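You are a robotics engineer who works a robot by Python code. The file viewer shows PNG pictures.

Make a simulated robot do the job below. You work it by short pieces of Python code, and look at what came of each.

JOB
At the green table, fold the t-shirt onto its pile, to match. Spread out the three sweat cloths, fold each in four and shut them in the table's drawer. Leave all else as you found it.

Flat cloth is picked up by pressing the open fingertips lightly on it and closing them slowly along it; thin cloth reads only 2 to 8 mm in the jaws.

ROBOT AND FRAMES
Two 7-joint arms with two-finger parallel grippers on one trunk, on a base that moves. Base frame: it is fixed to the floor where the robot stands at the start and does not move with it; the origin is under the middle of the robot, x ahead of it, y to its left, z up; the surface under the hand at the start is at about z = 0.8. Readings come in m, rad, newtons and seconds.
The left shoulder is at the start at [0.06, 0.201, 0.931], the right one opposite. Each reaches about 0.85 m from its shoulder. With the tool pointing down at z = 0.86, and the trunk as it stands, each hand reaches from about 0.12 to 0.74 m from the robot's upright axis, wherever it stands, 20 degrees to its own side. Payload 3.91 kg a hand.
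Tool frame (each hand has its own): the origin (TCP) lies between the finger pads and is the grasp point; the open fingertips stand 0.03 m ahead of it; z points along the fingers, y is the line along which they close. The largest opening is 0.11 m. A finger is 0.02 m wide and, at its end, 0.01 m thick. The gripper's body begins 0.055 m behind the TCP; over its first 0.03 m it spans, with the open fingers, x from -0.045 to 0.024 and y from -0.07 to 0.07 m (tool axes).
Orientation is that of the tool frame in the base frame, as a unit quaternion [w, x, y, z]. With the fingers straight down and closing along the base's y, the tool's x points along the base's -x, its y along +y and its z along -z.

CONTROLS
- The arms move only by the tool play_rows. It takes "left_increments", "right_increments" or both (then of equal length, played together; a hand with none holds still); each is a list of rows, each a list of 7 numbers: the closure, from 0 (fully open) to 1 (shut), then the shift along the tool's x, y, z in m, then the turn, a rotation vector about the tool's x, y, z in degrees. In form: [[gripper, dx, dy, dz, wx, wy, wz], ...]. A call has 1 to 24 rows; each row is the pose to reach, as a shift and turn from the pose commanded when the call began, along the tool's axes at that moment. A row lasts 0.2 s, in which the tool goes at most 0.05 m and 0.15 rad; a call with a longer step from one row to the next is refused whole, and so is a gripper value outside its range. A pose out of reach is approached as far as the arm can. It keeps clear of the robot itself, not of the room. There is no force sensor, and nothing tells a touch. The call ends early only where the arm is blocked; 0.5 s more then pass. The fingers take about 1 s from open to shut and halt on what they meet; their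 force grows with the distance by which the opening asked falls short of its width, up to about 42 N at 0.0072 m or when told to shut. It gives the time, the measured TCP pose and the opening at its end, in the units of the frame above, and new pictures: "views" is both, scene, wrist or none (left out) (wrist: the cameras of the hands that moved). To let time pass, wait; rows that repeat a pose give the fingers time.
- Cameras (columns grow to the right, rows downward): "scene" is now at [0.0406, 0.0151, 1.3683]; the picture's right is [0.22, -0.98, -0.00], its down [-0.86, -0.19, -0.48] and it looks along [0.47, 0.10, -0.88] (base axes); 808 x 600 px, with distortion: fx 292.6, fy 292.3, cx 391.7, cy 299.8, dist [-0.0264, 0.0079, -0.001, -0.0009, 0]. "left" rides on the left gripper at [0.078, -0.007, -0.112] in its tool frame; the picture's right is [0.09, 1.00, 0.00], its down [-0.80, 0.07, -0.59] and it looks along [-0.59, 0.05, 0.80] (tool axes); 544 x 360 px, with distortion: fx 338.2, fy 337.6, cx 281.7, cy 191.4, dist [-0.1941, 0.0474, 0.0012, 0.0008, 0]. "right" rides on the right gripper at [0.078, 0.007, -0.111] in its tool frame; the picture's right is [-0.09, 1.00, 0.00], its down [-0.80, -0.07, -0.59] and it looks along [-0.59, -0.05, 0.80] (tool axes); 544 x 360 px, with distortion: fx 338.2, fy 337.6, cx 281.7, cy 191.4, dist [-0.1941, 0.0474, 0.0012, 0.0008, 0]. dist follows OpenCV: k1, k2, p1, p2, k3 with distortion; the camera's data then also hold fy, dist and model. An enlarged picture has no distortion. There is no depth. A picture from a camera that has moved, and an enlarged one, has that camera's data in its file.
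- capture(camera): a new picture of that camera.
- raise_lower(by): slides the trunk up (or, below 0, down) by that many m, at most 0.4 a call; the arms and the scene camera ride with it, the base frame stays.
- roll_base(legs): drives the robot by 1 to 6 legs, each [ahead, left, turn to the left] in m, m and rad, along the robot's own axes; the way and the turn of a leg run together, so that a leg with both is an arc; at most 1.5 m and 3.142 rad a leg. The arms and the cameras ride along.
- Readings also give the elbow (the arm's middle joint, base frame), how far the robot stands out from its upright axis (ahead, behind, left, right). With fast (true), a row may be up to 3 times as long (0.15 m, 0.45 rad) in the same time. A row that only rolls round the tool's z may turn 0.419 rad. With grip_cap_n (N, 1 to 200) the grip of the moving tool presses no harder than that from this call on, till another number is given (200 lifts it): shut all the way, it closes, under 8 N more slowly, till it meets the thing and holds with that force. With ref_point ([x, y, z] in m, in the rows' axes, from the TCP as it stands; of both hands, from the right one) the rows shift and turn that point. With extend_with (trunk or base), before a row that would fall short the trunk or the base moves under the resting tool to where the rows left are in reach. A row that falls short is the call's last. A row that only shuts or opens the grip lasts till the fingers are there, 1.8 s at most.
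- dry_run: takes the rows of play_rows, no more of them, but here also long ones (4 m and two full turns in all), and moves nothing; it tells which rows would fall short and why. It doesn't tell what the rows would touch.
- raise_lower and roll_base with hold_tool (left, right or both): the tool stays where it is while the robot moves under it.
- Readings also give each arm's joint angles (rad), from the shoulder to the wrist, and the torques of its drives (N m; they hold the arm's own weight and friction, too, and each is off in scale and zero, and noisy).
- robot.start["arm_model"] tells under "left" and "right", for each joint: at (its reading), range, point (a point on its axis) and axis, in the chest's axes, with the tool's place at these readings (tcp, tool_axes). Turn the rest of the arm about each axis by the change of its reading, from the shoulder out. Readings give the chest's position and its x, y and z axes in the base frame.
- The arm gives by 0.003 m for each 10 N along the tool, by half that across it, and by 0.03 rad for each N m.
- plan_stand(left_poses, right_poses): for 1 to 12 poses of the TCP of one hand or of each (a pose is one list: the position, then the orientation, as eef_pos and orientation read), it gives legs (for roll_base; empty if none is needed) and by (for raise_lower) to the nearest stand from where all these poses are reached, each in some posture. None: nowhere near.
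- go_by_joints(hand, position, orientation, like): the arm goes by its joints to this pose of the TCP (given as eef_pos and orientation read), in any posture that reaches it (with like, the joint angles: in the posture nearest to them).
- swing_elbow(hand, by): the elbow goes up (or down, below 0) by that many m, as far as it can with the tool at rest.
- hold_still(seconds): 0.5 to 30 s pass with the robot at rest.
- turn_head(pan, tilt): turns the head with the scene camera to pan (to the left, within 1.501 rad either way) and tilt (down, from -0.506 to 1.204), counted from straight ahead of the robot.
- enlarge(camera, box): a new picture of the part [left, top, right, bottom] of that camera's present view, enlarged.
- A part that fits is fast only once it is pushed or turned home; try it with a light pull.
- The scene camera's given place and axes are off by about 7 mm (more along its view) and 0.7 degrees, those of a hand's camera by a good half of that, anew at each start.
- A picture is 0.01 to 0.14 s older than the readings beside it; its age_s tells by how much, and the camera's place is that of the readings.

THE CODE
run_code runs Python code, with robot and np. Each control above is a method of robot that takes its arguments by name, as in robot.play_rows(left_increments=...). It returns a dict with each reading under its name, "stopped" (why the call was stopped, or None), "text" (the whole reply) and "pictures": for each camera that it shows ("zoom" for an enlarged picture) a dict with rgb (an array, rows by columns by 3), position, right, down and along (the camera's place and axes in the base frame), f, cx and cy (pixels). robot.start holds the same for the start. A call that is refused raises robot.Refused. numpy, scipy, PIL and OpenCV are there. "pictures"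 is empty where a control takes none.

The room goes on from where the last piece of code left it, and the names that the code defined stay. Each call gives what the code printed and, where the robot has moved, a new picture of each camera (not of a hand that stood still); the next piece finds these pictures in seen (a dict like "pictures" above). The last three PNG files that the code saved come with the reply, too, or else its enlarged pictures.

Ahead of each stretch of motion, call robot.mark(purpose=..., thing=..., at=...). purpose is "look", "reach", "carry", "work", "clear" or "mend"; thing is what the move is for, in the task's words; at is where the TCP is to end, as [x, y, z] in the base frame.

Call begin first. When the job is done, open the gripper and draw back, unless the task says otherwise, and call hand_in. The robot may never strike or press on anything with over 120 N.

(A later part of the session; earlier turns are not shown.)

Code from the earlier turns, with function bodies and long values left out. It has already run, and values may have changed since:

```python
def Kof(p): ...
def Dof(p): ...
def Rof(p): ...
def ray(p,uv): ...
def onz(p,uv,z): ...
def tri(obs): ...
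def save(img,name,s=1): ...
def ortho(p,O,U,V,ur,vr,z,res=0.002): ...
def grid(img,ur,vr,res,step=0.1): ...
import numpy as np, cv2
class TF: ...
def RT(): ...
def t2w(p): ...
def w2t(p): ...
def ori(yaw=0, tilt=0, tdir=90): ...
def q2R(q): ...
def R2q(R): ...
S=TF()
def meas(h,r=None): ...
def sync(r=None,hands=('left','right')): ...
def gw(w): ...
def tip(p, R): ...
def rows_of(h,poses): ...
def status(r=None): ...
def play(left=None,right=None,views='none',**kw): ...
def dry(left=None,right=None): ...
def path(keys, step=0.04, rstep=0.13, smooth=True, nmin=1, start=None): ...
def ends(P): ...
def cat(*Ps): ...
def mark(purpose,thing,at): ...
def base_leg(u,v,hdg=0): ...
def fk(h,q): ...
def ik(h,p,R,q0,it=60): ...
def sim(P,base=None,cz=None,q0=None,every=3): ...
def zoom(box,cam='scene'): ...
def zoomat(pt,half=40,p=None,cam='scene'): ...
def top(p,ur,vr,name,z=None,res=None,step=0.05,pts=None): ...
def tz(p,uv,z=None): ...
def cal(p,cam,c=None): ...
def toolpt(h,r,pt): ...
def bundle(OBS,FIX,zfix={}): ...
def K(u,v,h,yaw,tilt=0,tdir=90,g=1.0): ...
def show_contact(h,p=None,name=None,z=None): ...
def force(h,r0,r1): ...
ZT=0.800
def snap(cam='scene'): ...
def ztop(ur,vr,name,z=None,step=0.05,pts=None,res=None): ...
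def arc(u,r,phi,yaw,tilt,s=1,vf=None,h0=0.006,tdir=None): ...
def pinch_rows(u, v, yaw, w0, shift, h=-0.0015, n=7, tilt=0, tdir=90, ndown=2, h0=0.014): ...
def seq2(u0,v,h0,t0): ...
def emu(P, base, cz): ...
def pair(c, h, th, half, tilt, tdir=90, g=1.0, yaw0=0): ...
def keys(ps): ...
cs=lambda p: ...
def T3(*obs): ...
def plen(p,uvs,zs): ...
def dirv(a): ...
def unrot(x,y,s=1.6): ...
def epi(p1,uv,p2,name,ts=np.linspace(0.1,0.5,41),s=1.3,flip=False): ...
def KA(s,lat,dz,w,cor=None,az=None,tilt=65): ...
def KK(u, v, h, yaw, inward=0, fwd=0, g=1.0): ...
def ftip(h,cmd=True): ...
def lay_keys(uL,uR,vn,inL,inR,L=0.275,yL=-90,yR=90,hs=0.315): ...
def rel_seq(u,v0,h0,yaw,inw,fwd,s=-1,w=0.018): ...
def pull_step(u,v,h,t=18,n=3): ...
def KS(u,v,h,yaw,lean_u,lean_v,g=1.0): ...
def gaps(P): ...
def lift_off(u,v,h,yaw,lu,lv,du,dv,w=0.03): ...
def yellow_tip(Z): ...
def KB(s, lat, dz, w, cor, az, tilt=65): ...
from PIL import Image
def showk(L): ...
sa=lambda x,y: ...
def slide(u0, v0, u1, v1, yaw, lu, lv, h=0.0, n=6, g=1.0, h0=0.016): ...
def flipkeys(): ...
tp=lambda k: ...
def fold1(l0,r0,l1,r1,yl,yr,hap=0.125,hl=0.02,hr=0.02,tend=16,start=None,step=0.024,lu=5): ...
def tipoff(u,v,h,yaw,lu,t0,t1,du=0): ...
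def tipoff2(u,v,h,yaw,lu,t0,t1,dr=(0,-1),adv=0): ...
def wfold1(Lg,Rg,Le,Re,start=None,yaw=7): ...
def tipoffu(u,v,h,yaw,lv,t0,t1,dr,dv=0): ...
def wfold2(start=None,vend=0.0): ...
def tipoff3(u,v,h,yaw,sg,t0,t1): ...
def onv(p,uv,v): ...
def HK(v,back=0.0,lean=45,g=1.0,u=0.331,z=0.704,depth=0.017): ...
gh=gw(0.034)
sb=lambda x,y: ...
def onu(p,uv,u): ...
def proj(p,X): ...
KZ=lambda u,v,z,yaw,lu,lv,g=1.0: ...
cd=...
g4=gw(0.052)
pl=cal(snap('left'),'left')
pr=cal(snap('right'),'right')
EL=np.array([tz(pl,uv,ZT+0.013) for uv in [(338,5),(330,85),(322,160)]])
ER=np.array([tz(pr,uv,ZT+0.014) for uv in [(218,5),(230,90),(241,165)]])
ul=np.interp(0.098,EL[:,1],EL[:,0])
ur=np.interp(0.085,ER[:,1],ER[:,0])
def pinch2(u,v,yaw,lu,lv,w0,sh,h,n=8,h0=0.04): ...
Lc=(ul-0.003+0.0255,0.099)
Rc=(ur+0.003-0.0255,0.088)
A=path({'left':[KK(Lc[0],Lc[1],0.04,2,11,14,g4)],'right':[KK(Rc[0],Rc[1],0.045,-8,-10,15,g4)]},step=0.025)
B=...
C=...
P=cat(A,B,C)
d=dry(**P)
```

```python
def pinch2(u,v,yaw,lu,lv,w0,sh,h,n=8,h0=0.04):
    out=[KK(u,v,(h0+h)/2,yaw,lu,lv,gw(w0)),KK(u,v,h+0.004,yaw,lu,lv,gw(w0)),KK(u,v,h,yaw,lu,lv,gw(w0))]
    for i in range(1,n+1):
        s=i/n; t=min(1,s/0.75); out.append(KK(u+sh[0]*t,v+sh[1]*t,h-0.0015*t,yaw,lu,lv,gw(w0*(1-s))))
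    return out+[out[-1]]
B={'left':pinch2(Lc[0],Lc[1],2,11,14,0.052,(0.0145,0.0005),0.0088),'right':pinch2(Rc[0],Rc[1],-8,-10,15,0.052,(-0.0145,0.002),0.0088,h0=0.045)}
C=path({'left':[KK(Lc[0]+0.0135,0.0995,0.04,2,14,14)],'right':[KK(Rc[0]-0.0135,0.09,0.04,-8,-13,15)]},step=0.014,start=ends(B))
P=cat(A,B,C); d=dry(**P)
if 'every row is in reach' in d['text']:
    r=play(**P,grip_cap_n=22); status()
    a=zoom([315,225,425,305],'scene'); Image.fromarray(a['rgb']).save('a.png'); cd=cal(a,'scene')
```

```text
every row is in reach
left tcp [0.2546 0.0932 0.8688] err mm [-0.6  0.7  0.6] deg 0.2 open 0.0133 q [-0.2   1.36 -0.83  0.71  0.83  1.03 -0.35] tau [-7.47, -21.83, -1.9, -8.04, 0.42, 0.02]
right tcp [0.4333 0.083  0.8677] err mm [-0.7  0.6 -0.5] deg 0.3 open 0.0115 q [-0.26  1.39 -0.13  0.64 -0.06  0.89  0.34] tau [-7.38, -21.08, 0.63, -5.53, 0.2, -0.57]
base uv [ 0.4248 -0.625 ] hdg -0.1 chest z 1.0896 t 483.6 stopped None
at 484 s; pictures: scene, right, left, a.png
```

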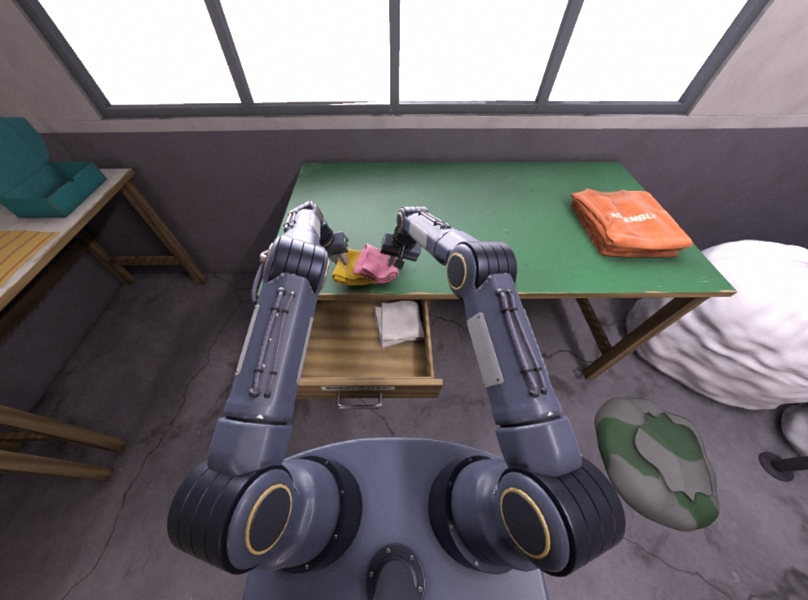

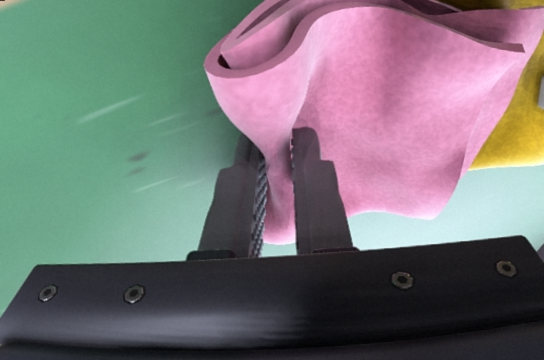

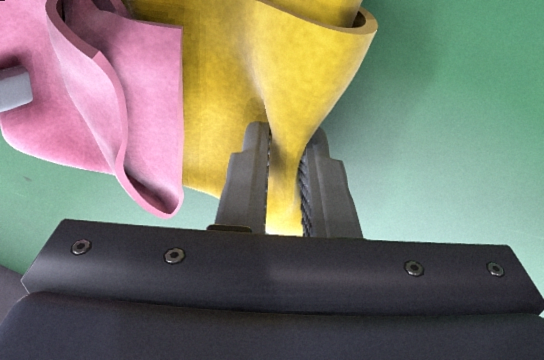

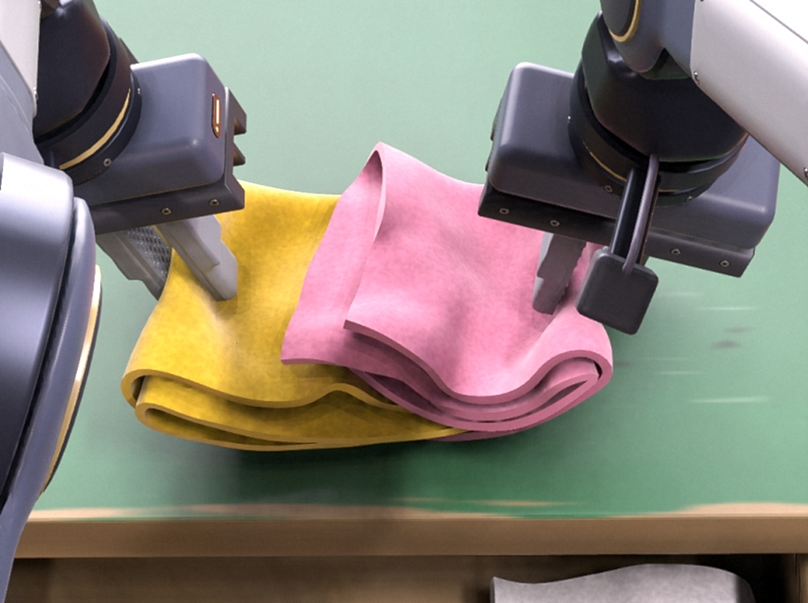

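```python
P=path({'left':[KK(0.258,0.085,0.075,2,16,14),KK(0.250,0.05,0.088,2,16,14)],'right':[KK(0.429,0.076,0.075,-6,-15,15),KK(0.424,0.042,0.088,-4,-15,15)]},step=0.018)
d=dry(**P)
if 'every row is in reach' in d['text']:
    mark('carry','yellow and pink sweat cloths',[0.277,-0.17,0.735])
    r=play(**P); status()
    a=zoom([315,225,425,305],'scene'); Image.fromarray(a['rgb']).save('a.png'); cd=cal(a,'scene')
```

```text
every row is in reach
left tcp [0.2418 0.0433 0.9165] err mm [0.1 0.3 0.5] deg 0.2 open 0.0133 q [-0.3   1.15 -0.83  1.06  0.85  0.98 -0.51] tau [-6.77, -19.0, -2.52, -8.12, 0.38, 0.17]
right tcp [0.4318 0.034  0.9151] err mm [ 0.  -0.5 -0.9] deg 0.3 open 0.0114 q [-0.3   1.14 -0.1   1.02 -0.06  0.75  0.3 ] tau [-5.76, -18.84, 1.99, -5.74, 0.14, -0.28]
base uv [ 0.4248 -0.625 ] hdg -0.1 chest z 1.0905 t 485.0 stopped None
at 485 s; pictures: scene, right, left, a.png
```

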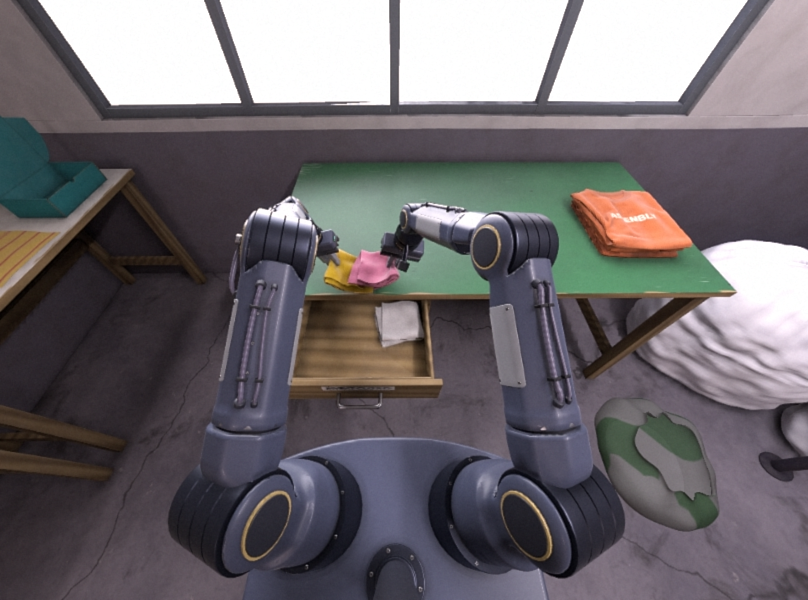

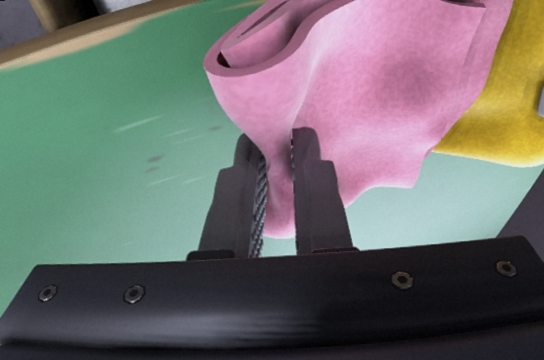

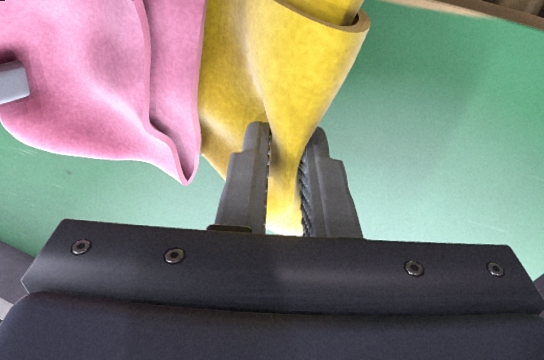

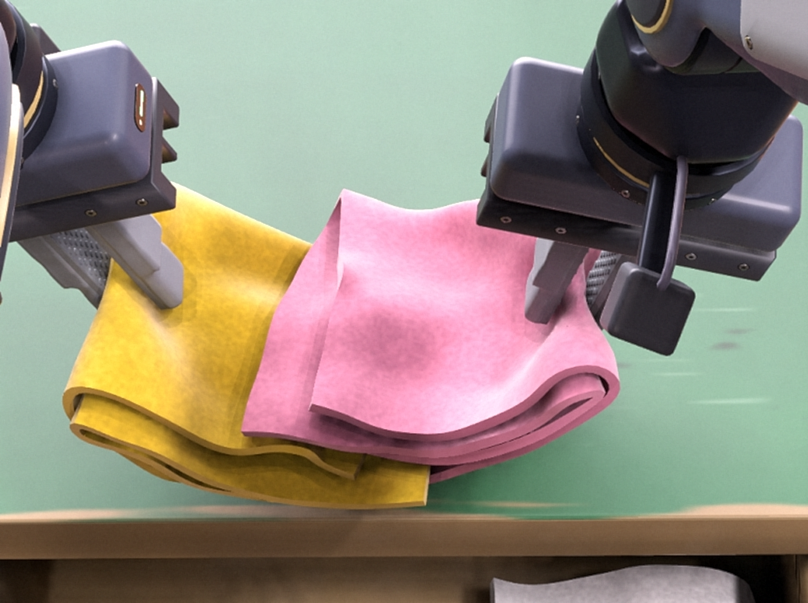

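```python
P=path({'left':[KK(0.225,-0.04,0.10,1,16,13),KK(0.195,-0.135,0.075,0,15,12),KK(0.188,-0.158,0.0,0,14,12)],'right':[KK(0.411,-0.046,0.10,-3,-15,14),KK(0.388,-0.139,0.075,-2,-15,13),KK(0.383,-0.162,0.0,-2,-15,13)]},step=0.03)
d=dry(**P)
if 'every row is in reach' in d['text']:
    r=play(**P); status()
    a=zoom([280,280,420,390],'scene'); Image.fromarray(a['rgb']).save('a.png'); cd=cal(a,'scene')
```

```text
every row is in reach
left tcp [ 0.1802 -0.1642  0.8286] err mm [-0.5 -0.1  0.1] deg 0.0 open 0.0132 q [-0.18  0.86 -0.63  1.91  1.09  0.47 -1.26] tau [-4.68, -15.03, -0.81, -4.82, 0.27, 0.15]
right tcp [ 0.3903 -0.1696  0.8273] err mm [-0.4 -1.1 -0.9] deg 0.3 open 0.0114 q [-0.56  1.06 -0.18  1.8  -0.07  0.13  0.51] tau [-5.25, -15.11, 1.03, -2.37, 0.03, -0.42]
base uv [ 0.4248 -0.625 ] hdg -0.1 chest z 1.0896 t 487.7 stopped None
at 488 s; pictures: scene, right, left, a.png
```

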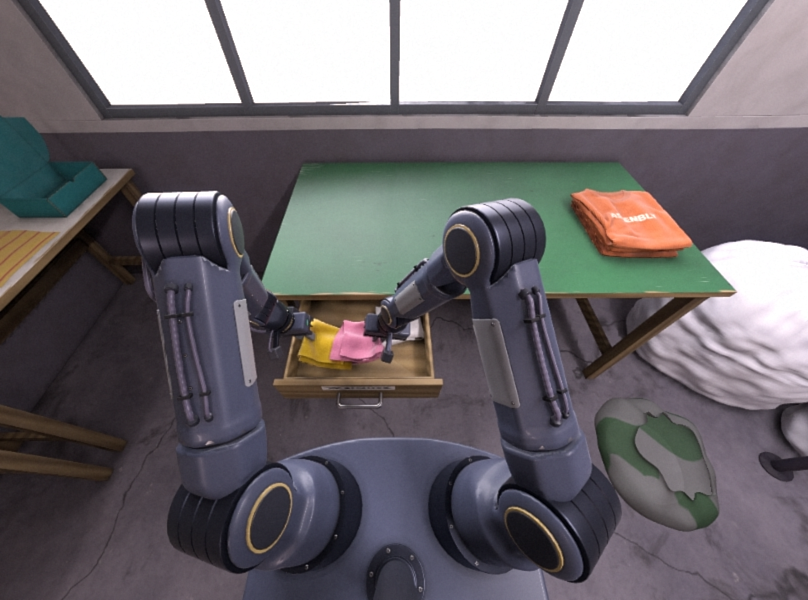

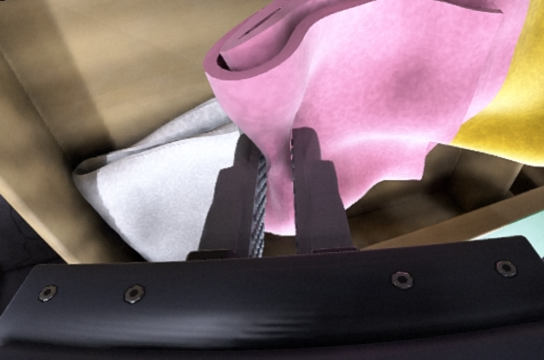

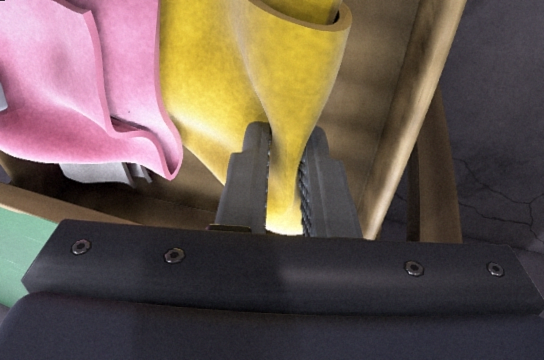

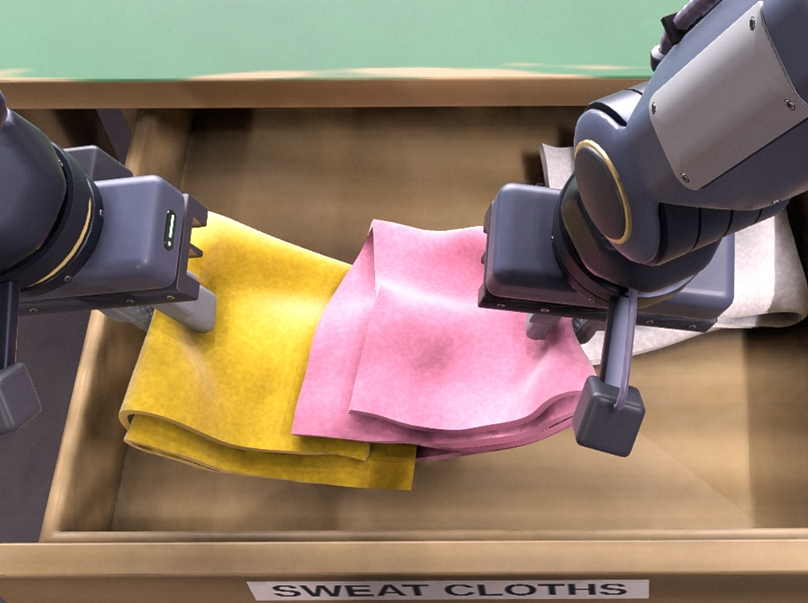

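```python
pl=cal(snap('left'),'left'); pr=cal(snap('right'),'right')
print('top corner',T3((cd,(350,412)),(pr,(502,12))))
print('far corner',T3((cd,(373,220)),(pr,(422,179)),(pl,(172,180))))
print('yellow near-left',T3((cd,(121,415)),(pl,(351,14))))
for uv in [(412,490),(368,460),(293,434),(420,459)]: print(uv,[np.round(tz(cd,uv,z)[:2],3) for z in (0.72,0.74,0.76,0.78)])
```

```text
top corner (array([ 0.2799, -0.2155,  0.8021]), array([0.2, 0.2]))
far corner (array([ 0.2744, -0.0851,  0.7782]), array([2.7, 1.5, 1.1]))
yellow near-left (array([ 0.1671, -0.2225,  0.8096]), array([4.6, 7.1]))
(412, 490) [array([ 0.302, -0.222]), array([ 0.305, -0.23 ]), array([ 0.308, -0.239]), array([ 0.311, -0.248])]
(368, 460) [array([ 0.277, -0.204]), array([ 0.28 , -0.213]), array([ 0.284, -0.222]), array([ 0.287, -0.231])]
(293, 434) [array([ 0.233, -0.188]), array([ 0.238, -0.198]), array([ 0.243, -0.207]), array([ 0.248, -0.217])]
(420, 459) [array([ 0.305, -0.204]), array([ 0.308, -0.213]), array([ 0.311, -0.222]), array([ 0.314, -0.231])]
at 488 s; pictures: none, as the robot has not moved
```

```python
P=path({'left':[KZ(0.188,-0.172,0.755,0,13,11),KZ(0.187,-0.172,0.725,0,12,10),KZ(0.187,-0.170,0.703,0,11,9)],'right':[KZ(0.387,-0.176,0.755,-1,-16,12),KZ(0.393,-0.176,0.725,0,-18,11),KZ(0.396,-0.174,0.704,0,-20,10)]},step=0.016)
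d=dry(**P)
if 'every row is in reach' in d['text']:
    r=play(**P); status()
    a=zoom([280,290,420,400],'scene'); Image.fromarray(a['rgb']).save('a.png'); cd=cal(a,'scene')
```

```text
every row is in reach
left tcp [ 0.1807 -0.1742  0.7324] err mm [-0.6  0.4  0.3] deg 0.4 open 0.0131 q [ 0.02  1.08 -0.44  1.82  1.28  0.28 -1.47] tau [-5.24, -16.06, -0.63, -3.79, 0.1, 0.18]
right tcp [ 0.4055 -0.1793  0.731 ] err mm [-0.7 -0.4 -0.8] deg 0.2 open 0.0114 q [-0.28  1.28 -0.04  1.74 -0.18 -0.03  0.38] tau [-4.2, -14.37, 1.43, -0.89, -0.1, -0.32]
base uv [ 0.4248 -0.625 ] hdg -0.1 chest z 1.0899 t 490.7 stopped None
at 491 s; pictures: scene, right, left, a.png
```

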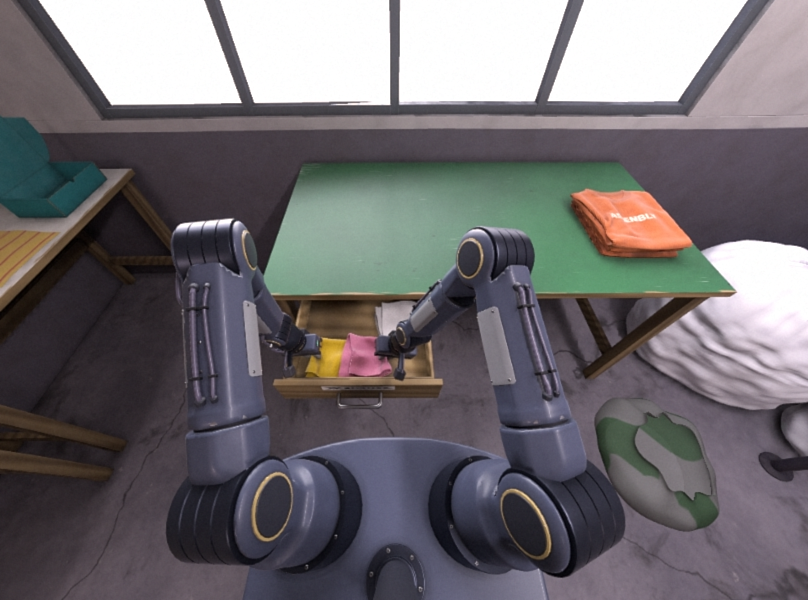

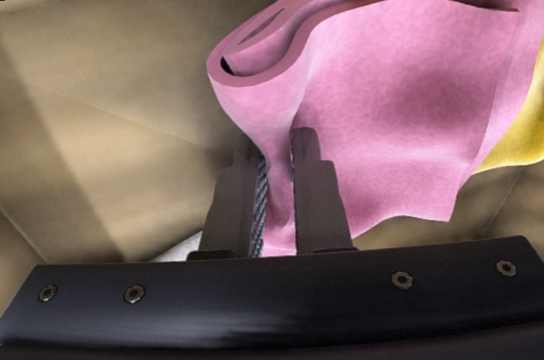

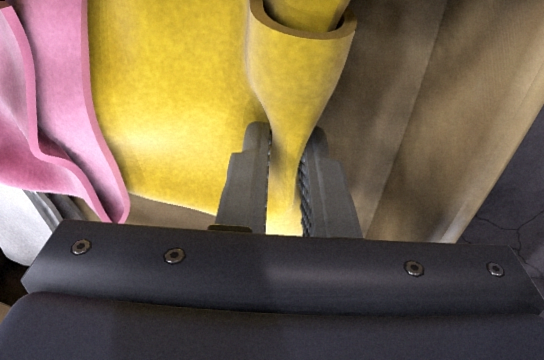

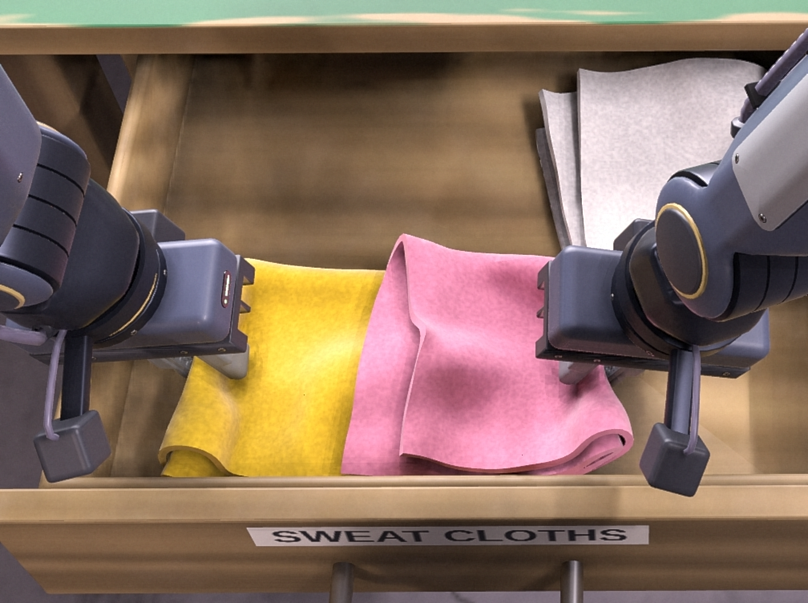

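```python
pl=cal(snap('left'),'left'); pr=cal(snap('right'),'right')
print('top corner',T3((cd,(402,456)),(pr,(518,10))))
print('mid',T3((cd,(420,327)),(pl,(36,150))))
print('far corner',T3((cd,(404,235)),(pr,(448,221))))
```

```text
top corner (array([ 0.2985, -0.2353,  0.7248]), array([0.1, 0.1]))
mid (array([ 0.3045, -0.1666,  0.7362]), array([3. , 3.4]))
far corner (array([ 0.2885, -0.1009,  0.7272]), array([0.4, 0.4]))
at 491 s; pictures: none, as the robot has not moved
```

```python
def lift5(u,v,z,yaw,lu,lv,du):
    return [KZ(u,v,z-0.001,yaw,lu,lv,gw(0.017)),KZ(u,v,z+0.001,yaw,lu,lv,gw(0.025)),KZ(u+du*0.1,v,z+0.006,yaw,lu,lv,gw(0.028)),KZ(u+du*0.45,v-0.003,z+0.022,yaw,lu,lv,gw(0.028)),KZ(u+du,v-0.007,z+0.05,yaw,lu,lv,gw(0.028))]
A={'left':lift5(0.188,-0.170,0.703,0,11,9,-0.008),'right':lift5(0.396,-0.174,0.704,0,-20,10,0.016)}
B=path({'left':[KZ(0.175,-0.20,0.82,-15,10,11,gh),KZ(0.17,-0.27,0.85,-50,8,13,gh)],'right':[KZ(0.45,-0.19,0.83,0,-17,10,gw(0.04)),KZ(0.66,-0.22,0.93,0,-5,8,gw(0.08))]},step=0.045,start=ends(A))
P=cat(A,B); d=dry(**P)
if 'every row is in reach' in d['text']:
    mark('clear','yellow and pink sweat cloths',[0.166,-0.277,0.879])
    r=play(**P); status()
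    a=zoom([290,290,440,400],'scene'); Image.fromarray(a['rgb']).save('a.png'); cd=cal(a,'scene')
```

```text
every row is in reach
left tcp [ 0.1663 -0.2765  0.8798] err mm [0.4 0.2 0.9] deg 0.1 open 0.0338 q [-0.09  0.47 -0.5   2.33  0.75  0.15 -1.99] tau [-3.51, -9.25, 0.24, -4.3, 0.14, 0.21]
right tcp [ 0.6637 -0.2247  0.9578] err mm [ 1.1 -0.5 -1.8] deg 0.1 open 0.0804 q [-0.15  0.34 -0.26  2.09 -0.3   0.57  0.11] tau [-3.64, -8.52, 1.89, -3.55, 0.06, -0.16]
base uv [ 0.4248 -0.625 ] hdg -0.1 chest z 1.089 t 494.2 stopped None
at 494 s; pictures: scene, right, left, a.png
```

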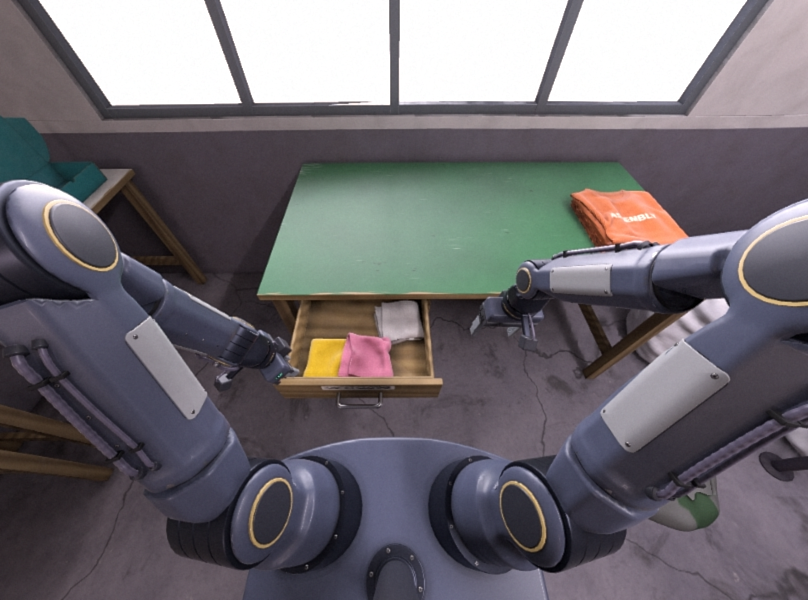

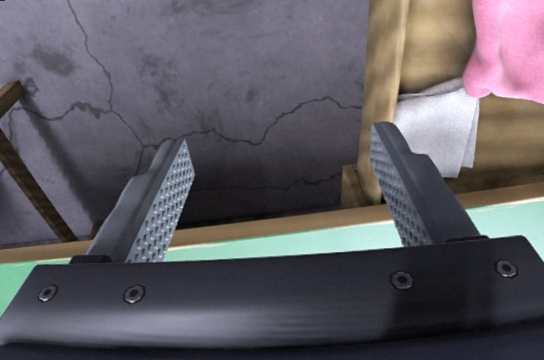

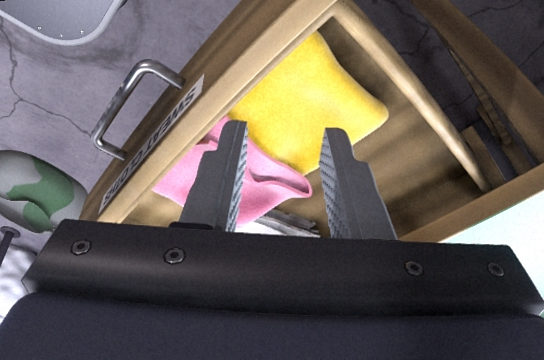

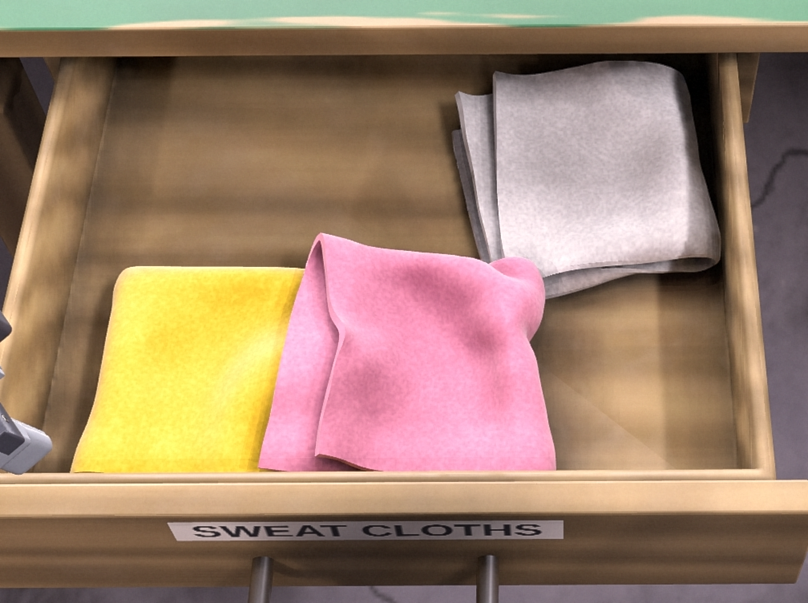

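```python
pl=cal(snap('left'),'left'); pr=cal(snap('right'),'right')
print('far corner',T3((cd,(322,234)),(pl,(311,192))))
print('mid',T3((cd,(342,332)),(pl,(253,178))))
print('bulge',T3((cd,(520,262)),(pr,(474,90))))
print('front',onv(cd,(563,520),-0.287),tz(cd,(563,520),0.761))
vb=-0.324
A=path({'left':[KZ(0.27,-0.305,0.835,-76,3,13,gw(0.031)),KZ(0.328,-0.316,0.79,-89,0,13,gw(0.028))]},step=0.035)
B={'left':[HK(vb+0.006,0.055,15,gw(0.028)),HK(vb+0.004,0.034,16,gw(0.028)),HK(vb+0.001,0.014,17.5,gw(0.028)),HK(vb,0.0,18.5,gw(0.024)),HK(vb,0,18.5,1.0)]}
P=cat(A,B); PC=path({'left':[HK(-0.224,0,28),HK(-0.11,0,43),HK(-0.06,0,45)]},step=0.022,start=ends(P))
d=dry(**P); d2=dry(**cat(P,PC))
if 'every row is in reach' in d['text'] and 'every row is in reach' in d2['text']:
    mark('reach','drawer handle',[0.331,-0.328,0.716])
    r=play(**P,grip_cap_n=22); status()
```

```text
far corner (array([ 0.287 , -0.0953,  0.7182]), array([1. , 0.5]))
mid (array([ 0.3057, -0.1674,  0.7267]), array([5.5, 2.8]))
bulge (array([ 0.4054, -0.1143,  0.7115]), array([5.2, 2.5]))
front [ 0.4294 -0.287   0.7608] [ 0.4294 -0.2871  0.761 ]
every row is in reach
every row is in reach
Traceback (most recent call last):
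  File "code200", line 13, in <module>
    r=play(**P,grip_cap_n=22); status()
Refused: row 7 steps farther than a row can; nothing moved
at 494 s; pictures: scene
```

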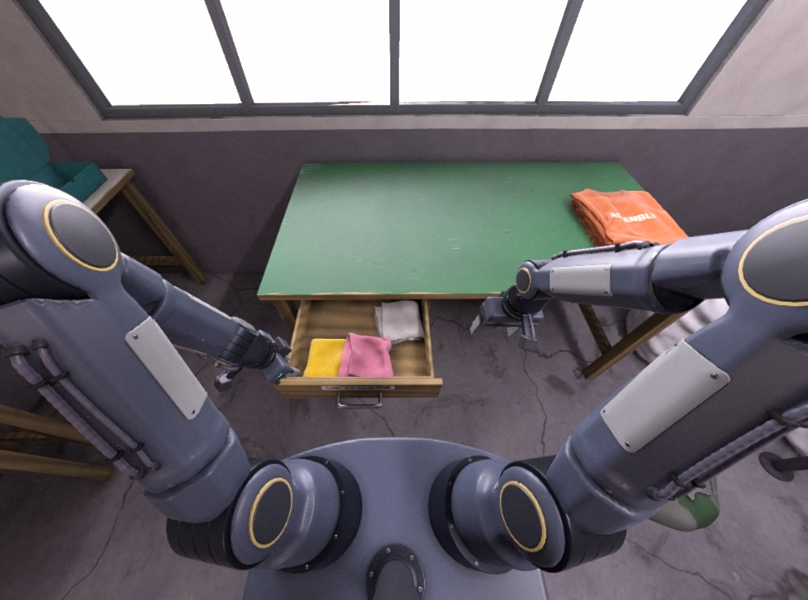

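```python
B={'left':[KZ(0.330,-0.322,0.765,-90,0,14,gw(0.028)),HK(vb+0.006,0.055,15,gw(0.028)),HK(vb+0.004,0.034,16,gw(0.028)),HK(vb+0.001,0.014,17.5,gw(0.028)),HK(vb,0.0,18.5,gw(0.024)),HK(vb,0,18.5,1.0)]}
P=cat(A,B); d=dry(**P)
if 'every row is in reach' in d['text']:
    mark('reach','drawer handle',[0.331,-0.328,0.716])
    r=play(**P,grip_cap_n=22); status()
```

```text
every row is in reach
left tcp [ 0.3312 -0.3277  0.7166] err mm [0.2 0.4 0.3] deg 0.1 open 0.0119 q [-0.27  1.37 -0.05  2.29  0.51 -0.83 -1.76] tau [-4.59, -12.85, 1.63, 0.5, -0.35, 0.23]
right tcp [ 0.6637 -0.2248  0.9588] err mm [ 1.1 -0.6 -0.8] deg 0.1 open 0.0804 q [-0.15  0.34 -0.26  2.09 -0.3   0.58  0.12] tau [-3.14, -8.27, 1.87, -3.96, 0.08, -0.27]
base uv [ 0.4248 -0.625 ] hdg -0.1 chest z 1.0891 t 498.1 stopped None
at 498 s; pictures: scene, left
```

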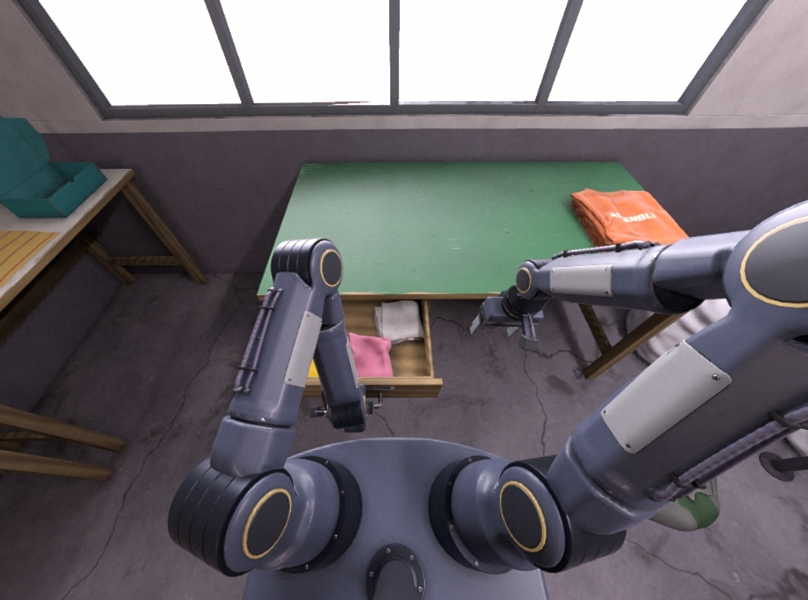

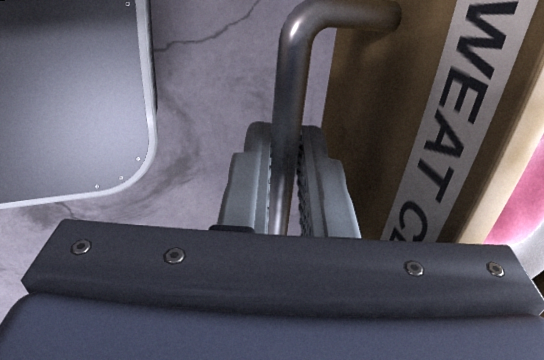

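```python
PC=path({'left':[HK(-0.224,0,28),HK(-0.11,0,43),HK(-0.068,0,45)]},step=0.022)
P={'left':PC['left']+[HK(v,0,45) for v in (-0.054,-0.044,-0.037,-0.033,-0.030)]}
mark('work','drawer: shut',[0.331,-0.043,0.713])
r=play(**P); status()
```

```text
left tcp [ 0.3317 -0.041   0.7124] err mm [ 0.7 -1.8 -0.8] deg 0.4 open 0.0119 q [-0.19  1.42 -0.18  1.58  0.41 -0.63 -1.9 ] tau [-7.79, -20.51, 1.05, -7.71, -0.61, -1.7]
right tcp [ 0.6637 -0.2249  0.959 ] err mm [ 1.  -0.8 -0.6] deg 0.1 open 0.0804 q [-0.15  0.34 -0.26  2.09 -0.3   0.57  0.12] tau [-2.72, -7.86, 1.8, -3.44, 0.11, -0.23]
base uv [ 0.4248 -0.625 ] hdg -0.1 chest z 1.0894 t 501.8 stopped None
at 502 s; pictures: scene, left
```

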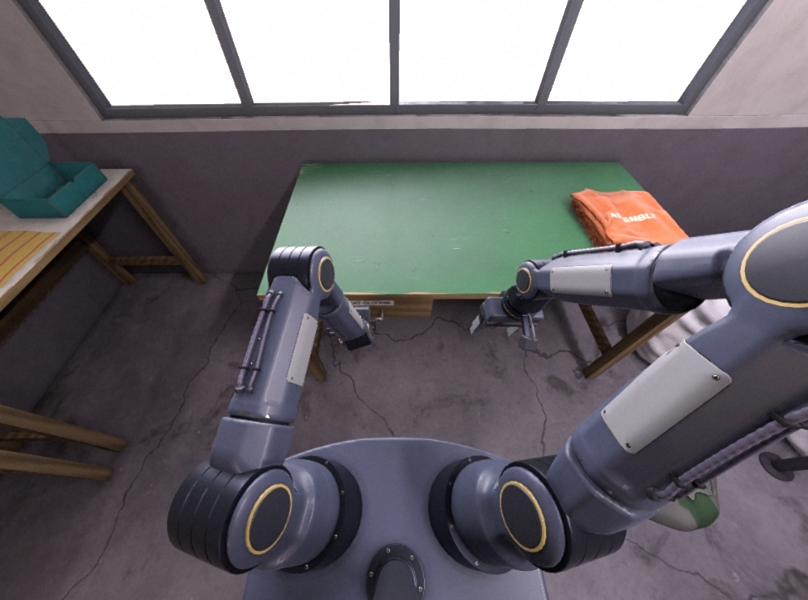

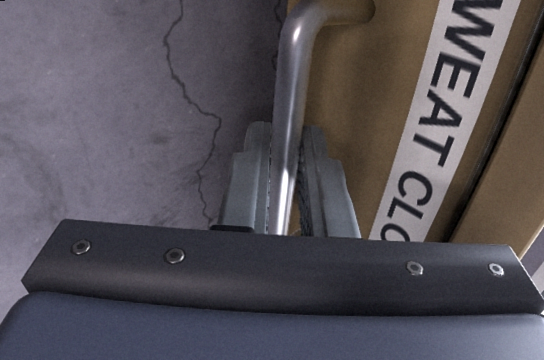

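```python
A={'left':[HK(-0.032,0,45,gw(0.02)),HK(-0.033,0.003,45,gw(0.032)),HK(-0.034,0.02,45,gh),HK(-0.034,0.05,45,gh)]}
B=path({'left':[HK(-0.034,0.11,42,gw(0.05),u=0.315),KZ(0.17,-0.21,0.90,-65,8,18,gw(0.09))]},step=0.045,start=ends(A))
P=cat(A,B); d=dry(**P)
if 'every row is in reach' in d['text']:
    mark('clear','drawer',[0.166,-0.22,0.928])
    r=play(**P); status()
    a=zoom([290,270,450,345],'scene'); Image.fromarray(a['rgb']).save('a.png'); cd=cal(a,'scene')
    b=zoom([550,170,720,275],'scene'); Image.fromarray(b['rgb']).save('b.png')
```

```text
every row is in reach
left tcp [ 0.1671 -0.2195  0.9293] err mm [ 1.3 -0.3  1. ] deg 0.2 open 0.0899 q [-0.28  0.41 -0.62  2.19  0.47  0.28 -1.89] tau [-3.72, -8.73, 0.23, -5.97, 0.06, -0.02]
right tcp [ 0.6632 -0.2248  0.9589] err mm [ 0.6 -0.7 -0.7] deg 0.1 open 0.0804 q [-0.15  0.34 -0.26  2.09 -0.3   0.58  0.12] tau [-3.18, -7.62, 1.64, -4.46, 0.0, -0.21]
base uv [ 0.4248 -0.625 ] hdg -0.1 chest z 1.0892 t 504.4 stopped None
at 504 s; pictures: scene, left, a.png, b.png
```

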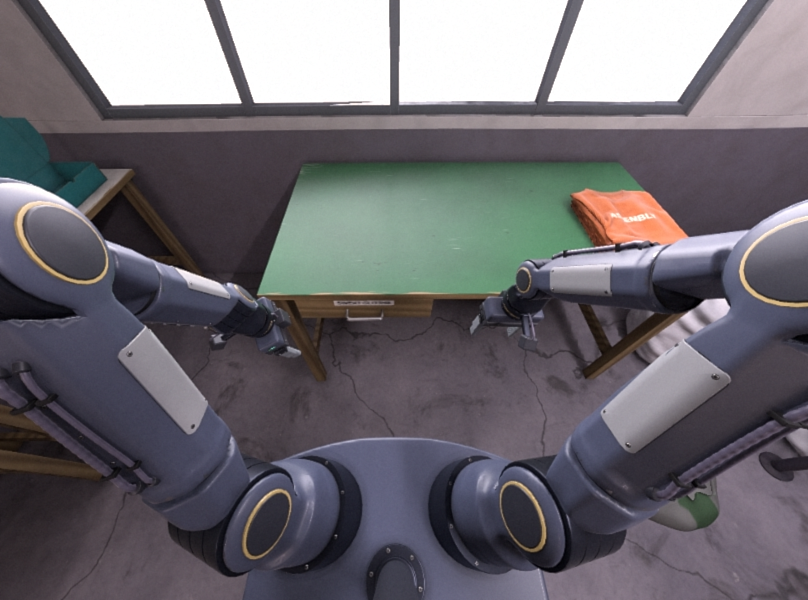

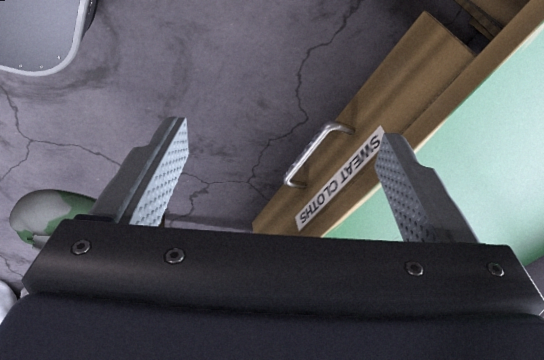

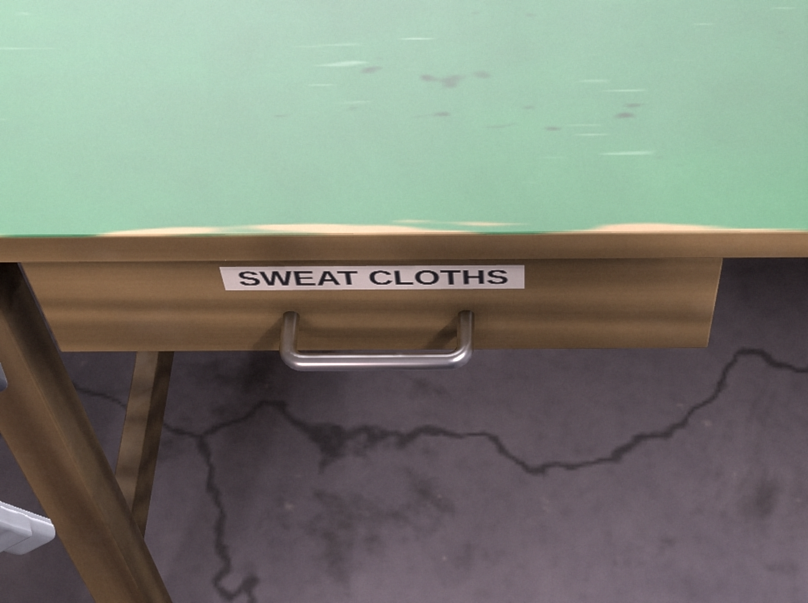

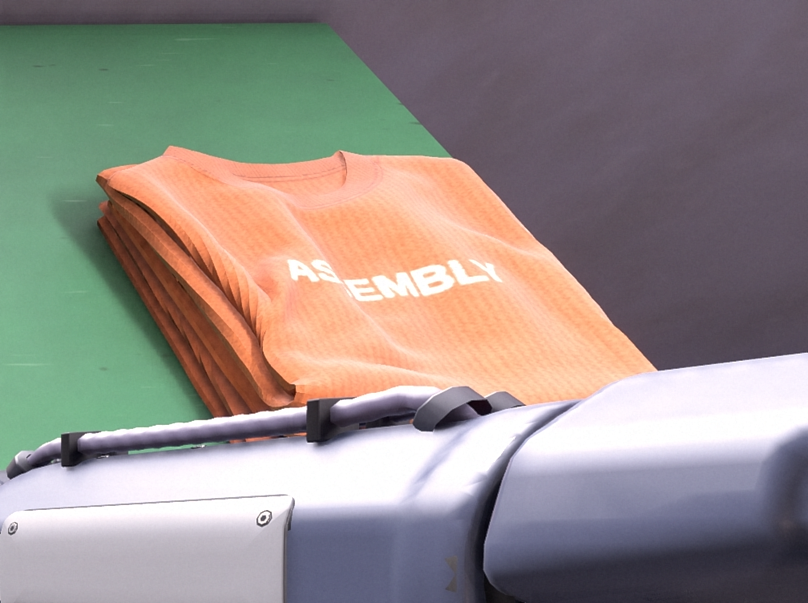

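```python
print(tz(cd,(219,267),0.761),tz(cd,(524,265),0.761),tz(cd,(378,361),0.704))
print(onv(cd,(400,233),0.0))
print(S.last['left_opening'],S.last['right_opening'])
```

```text
[0.2297 0.0024 0.761 ] [0.4294 0.0025 0.761 ] [ 0.3313 -0.0344  0.704 ]
[0.3509 0.     0.7989]
0.0899 0.0804
at 504 s; pictures: none, as the robot has not moved
```

Request:
hand_in()

```text
Handed in.
```

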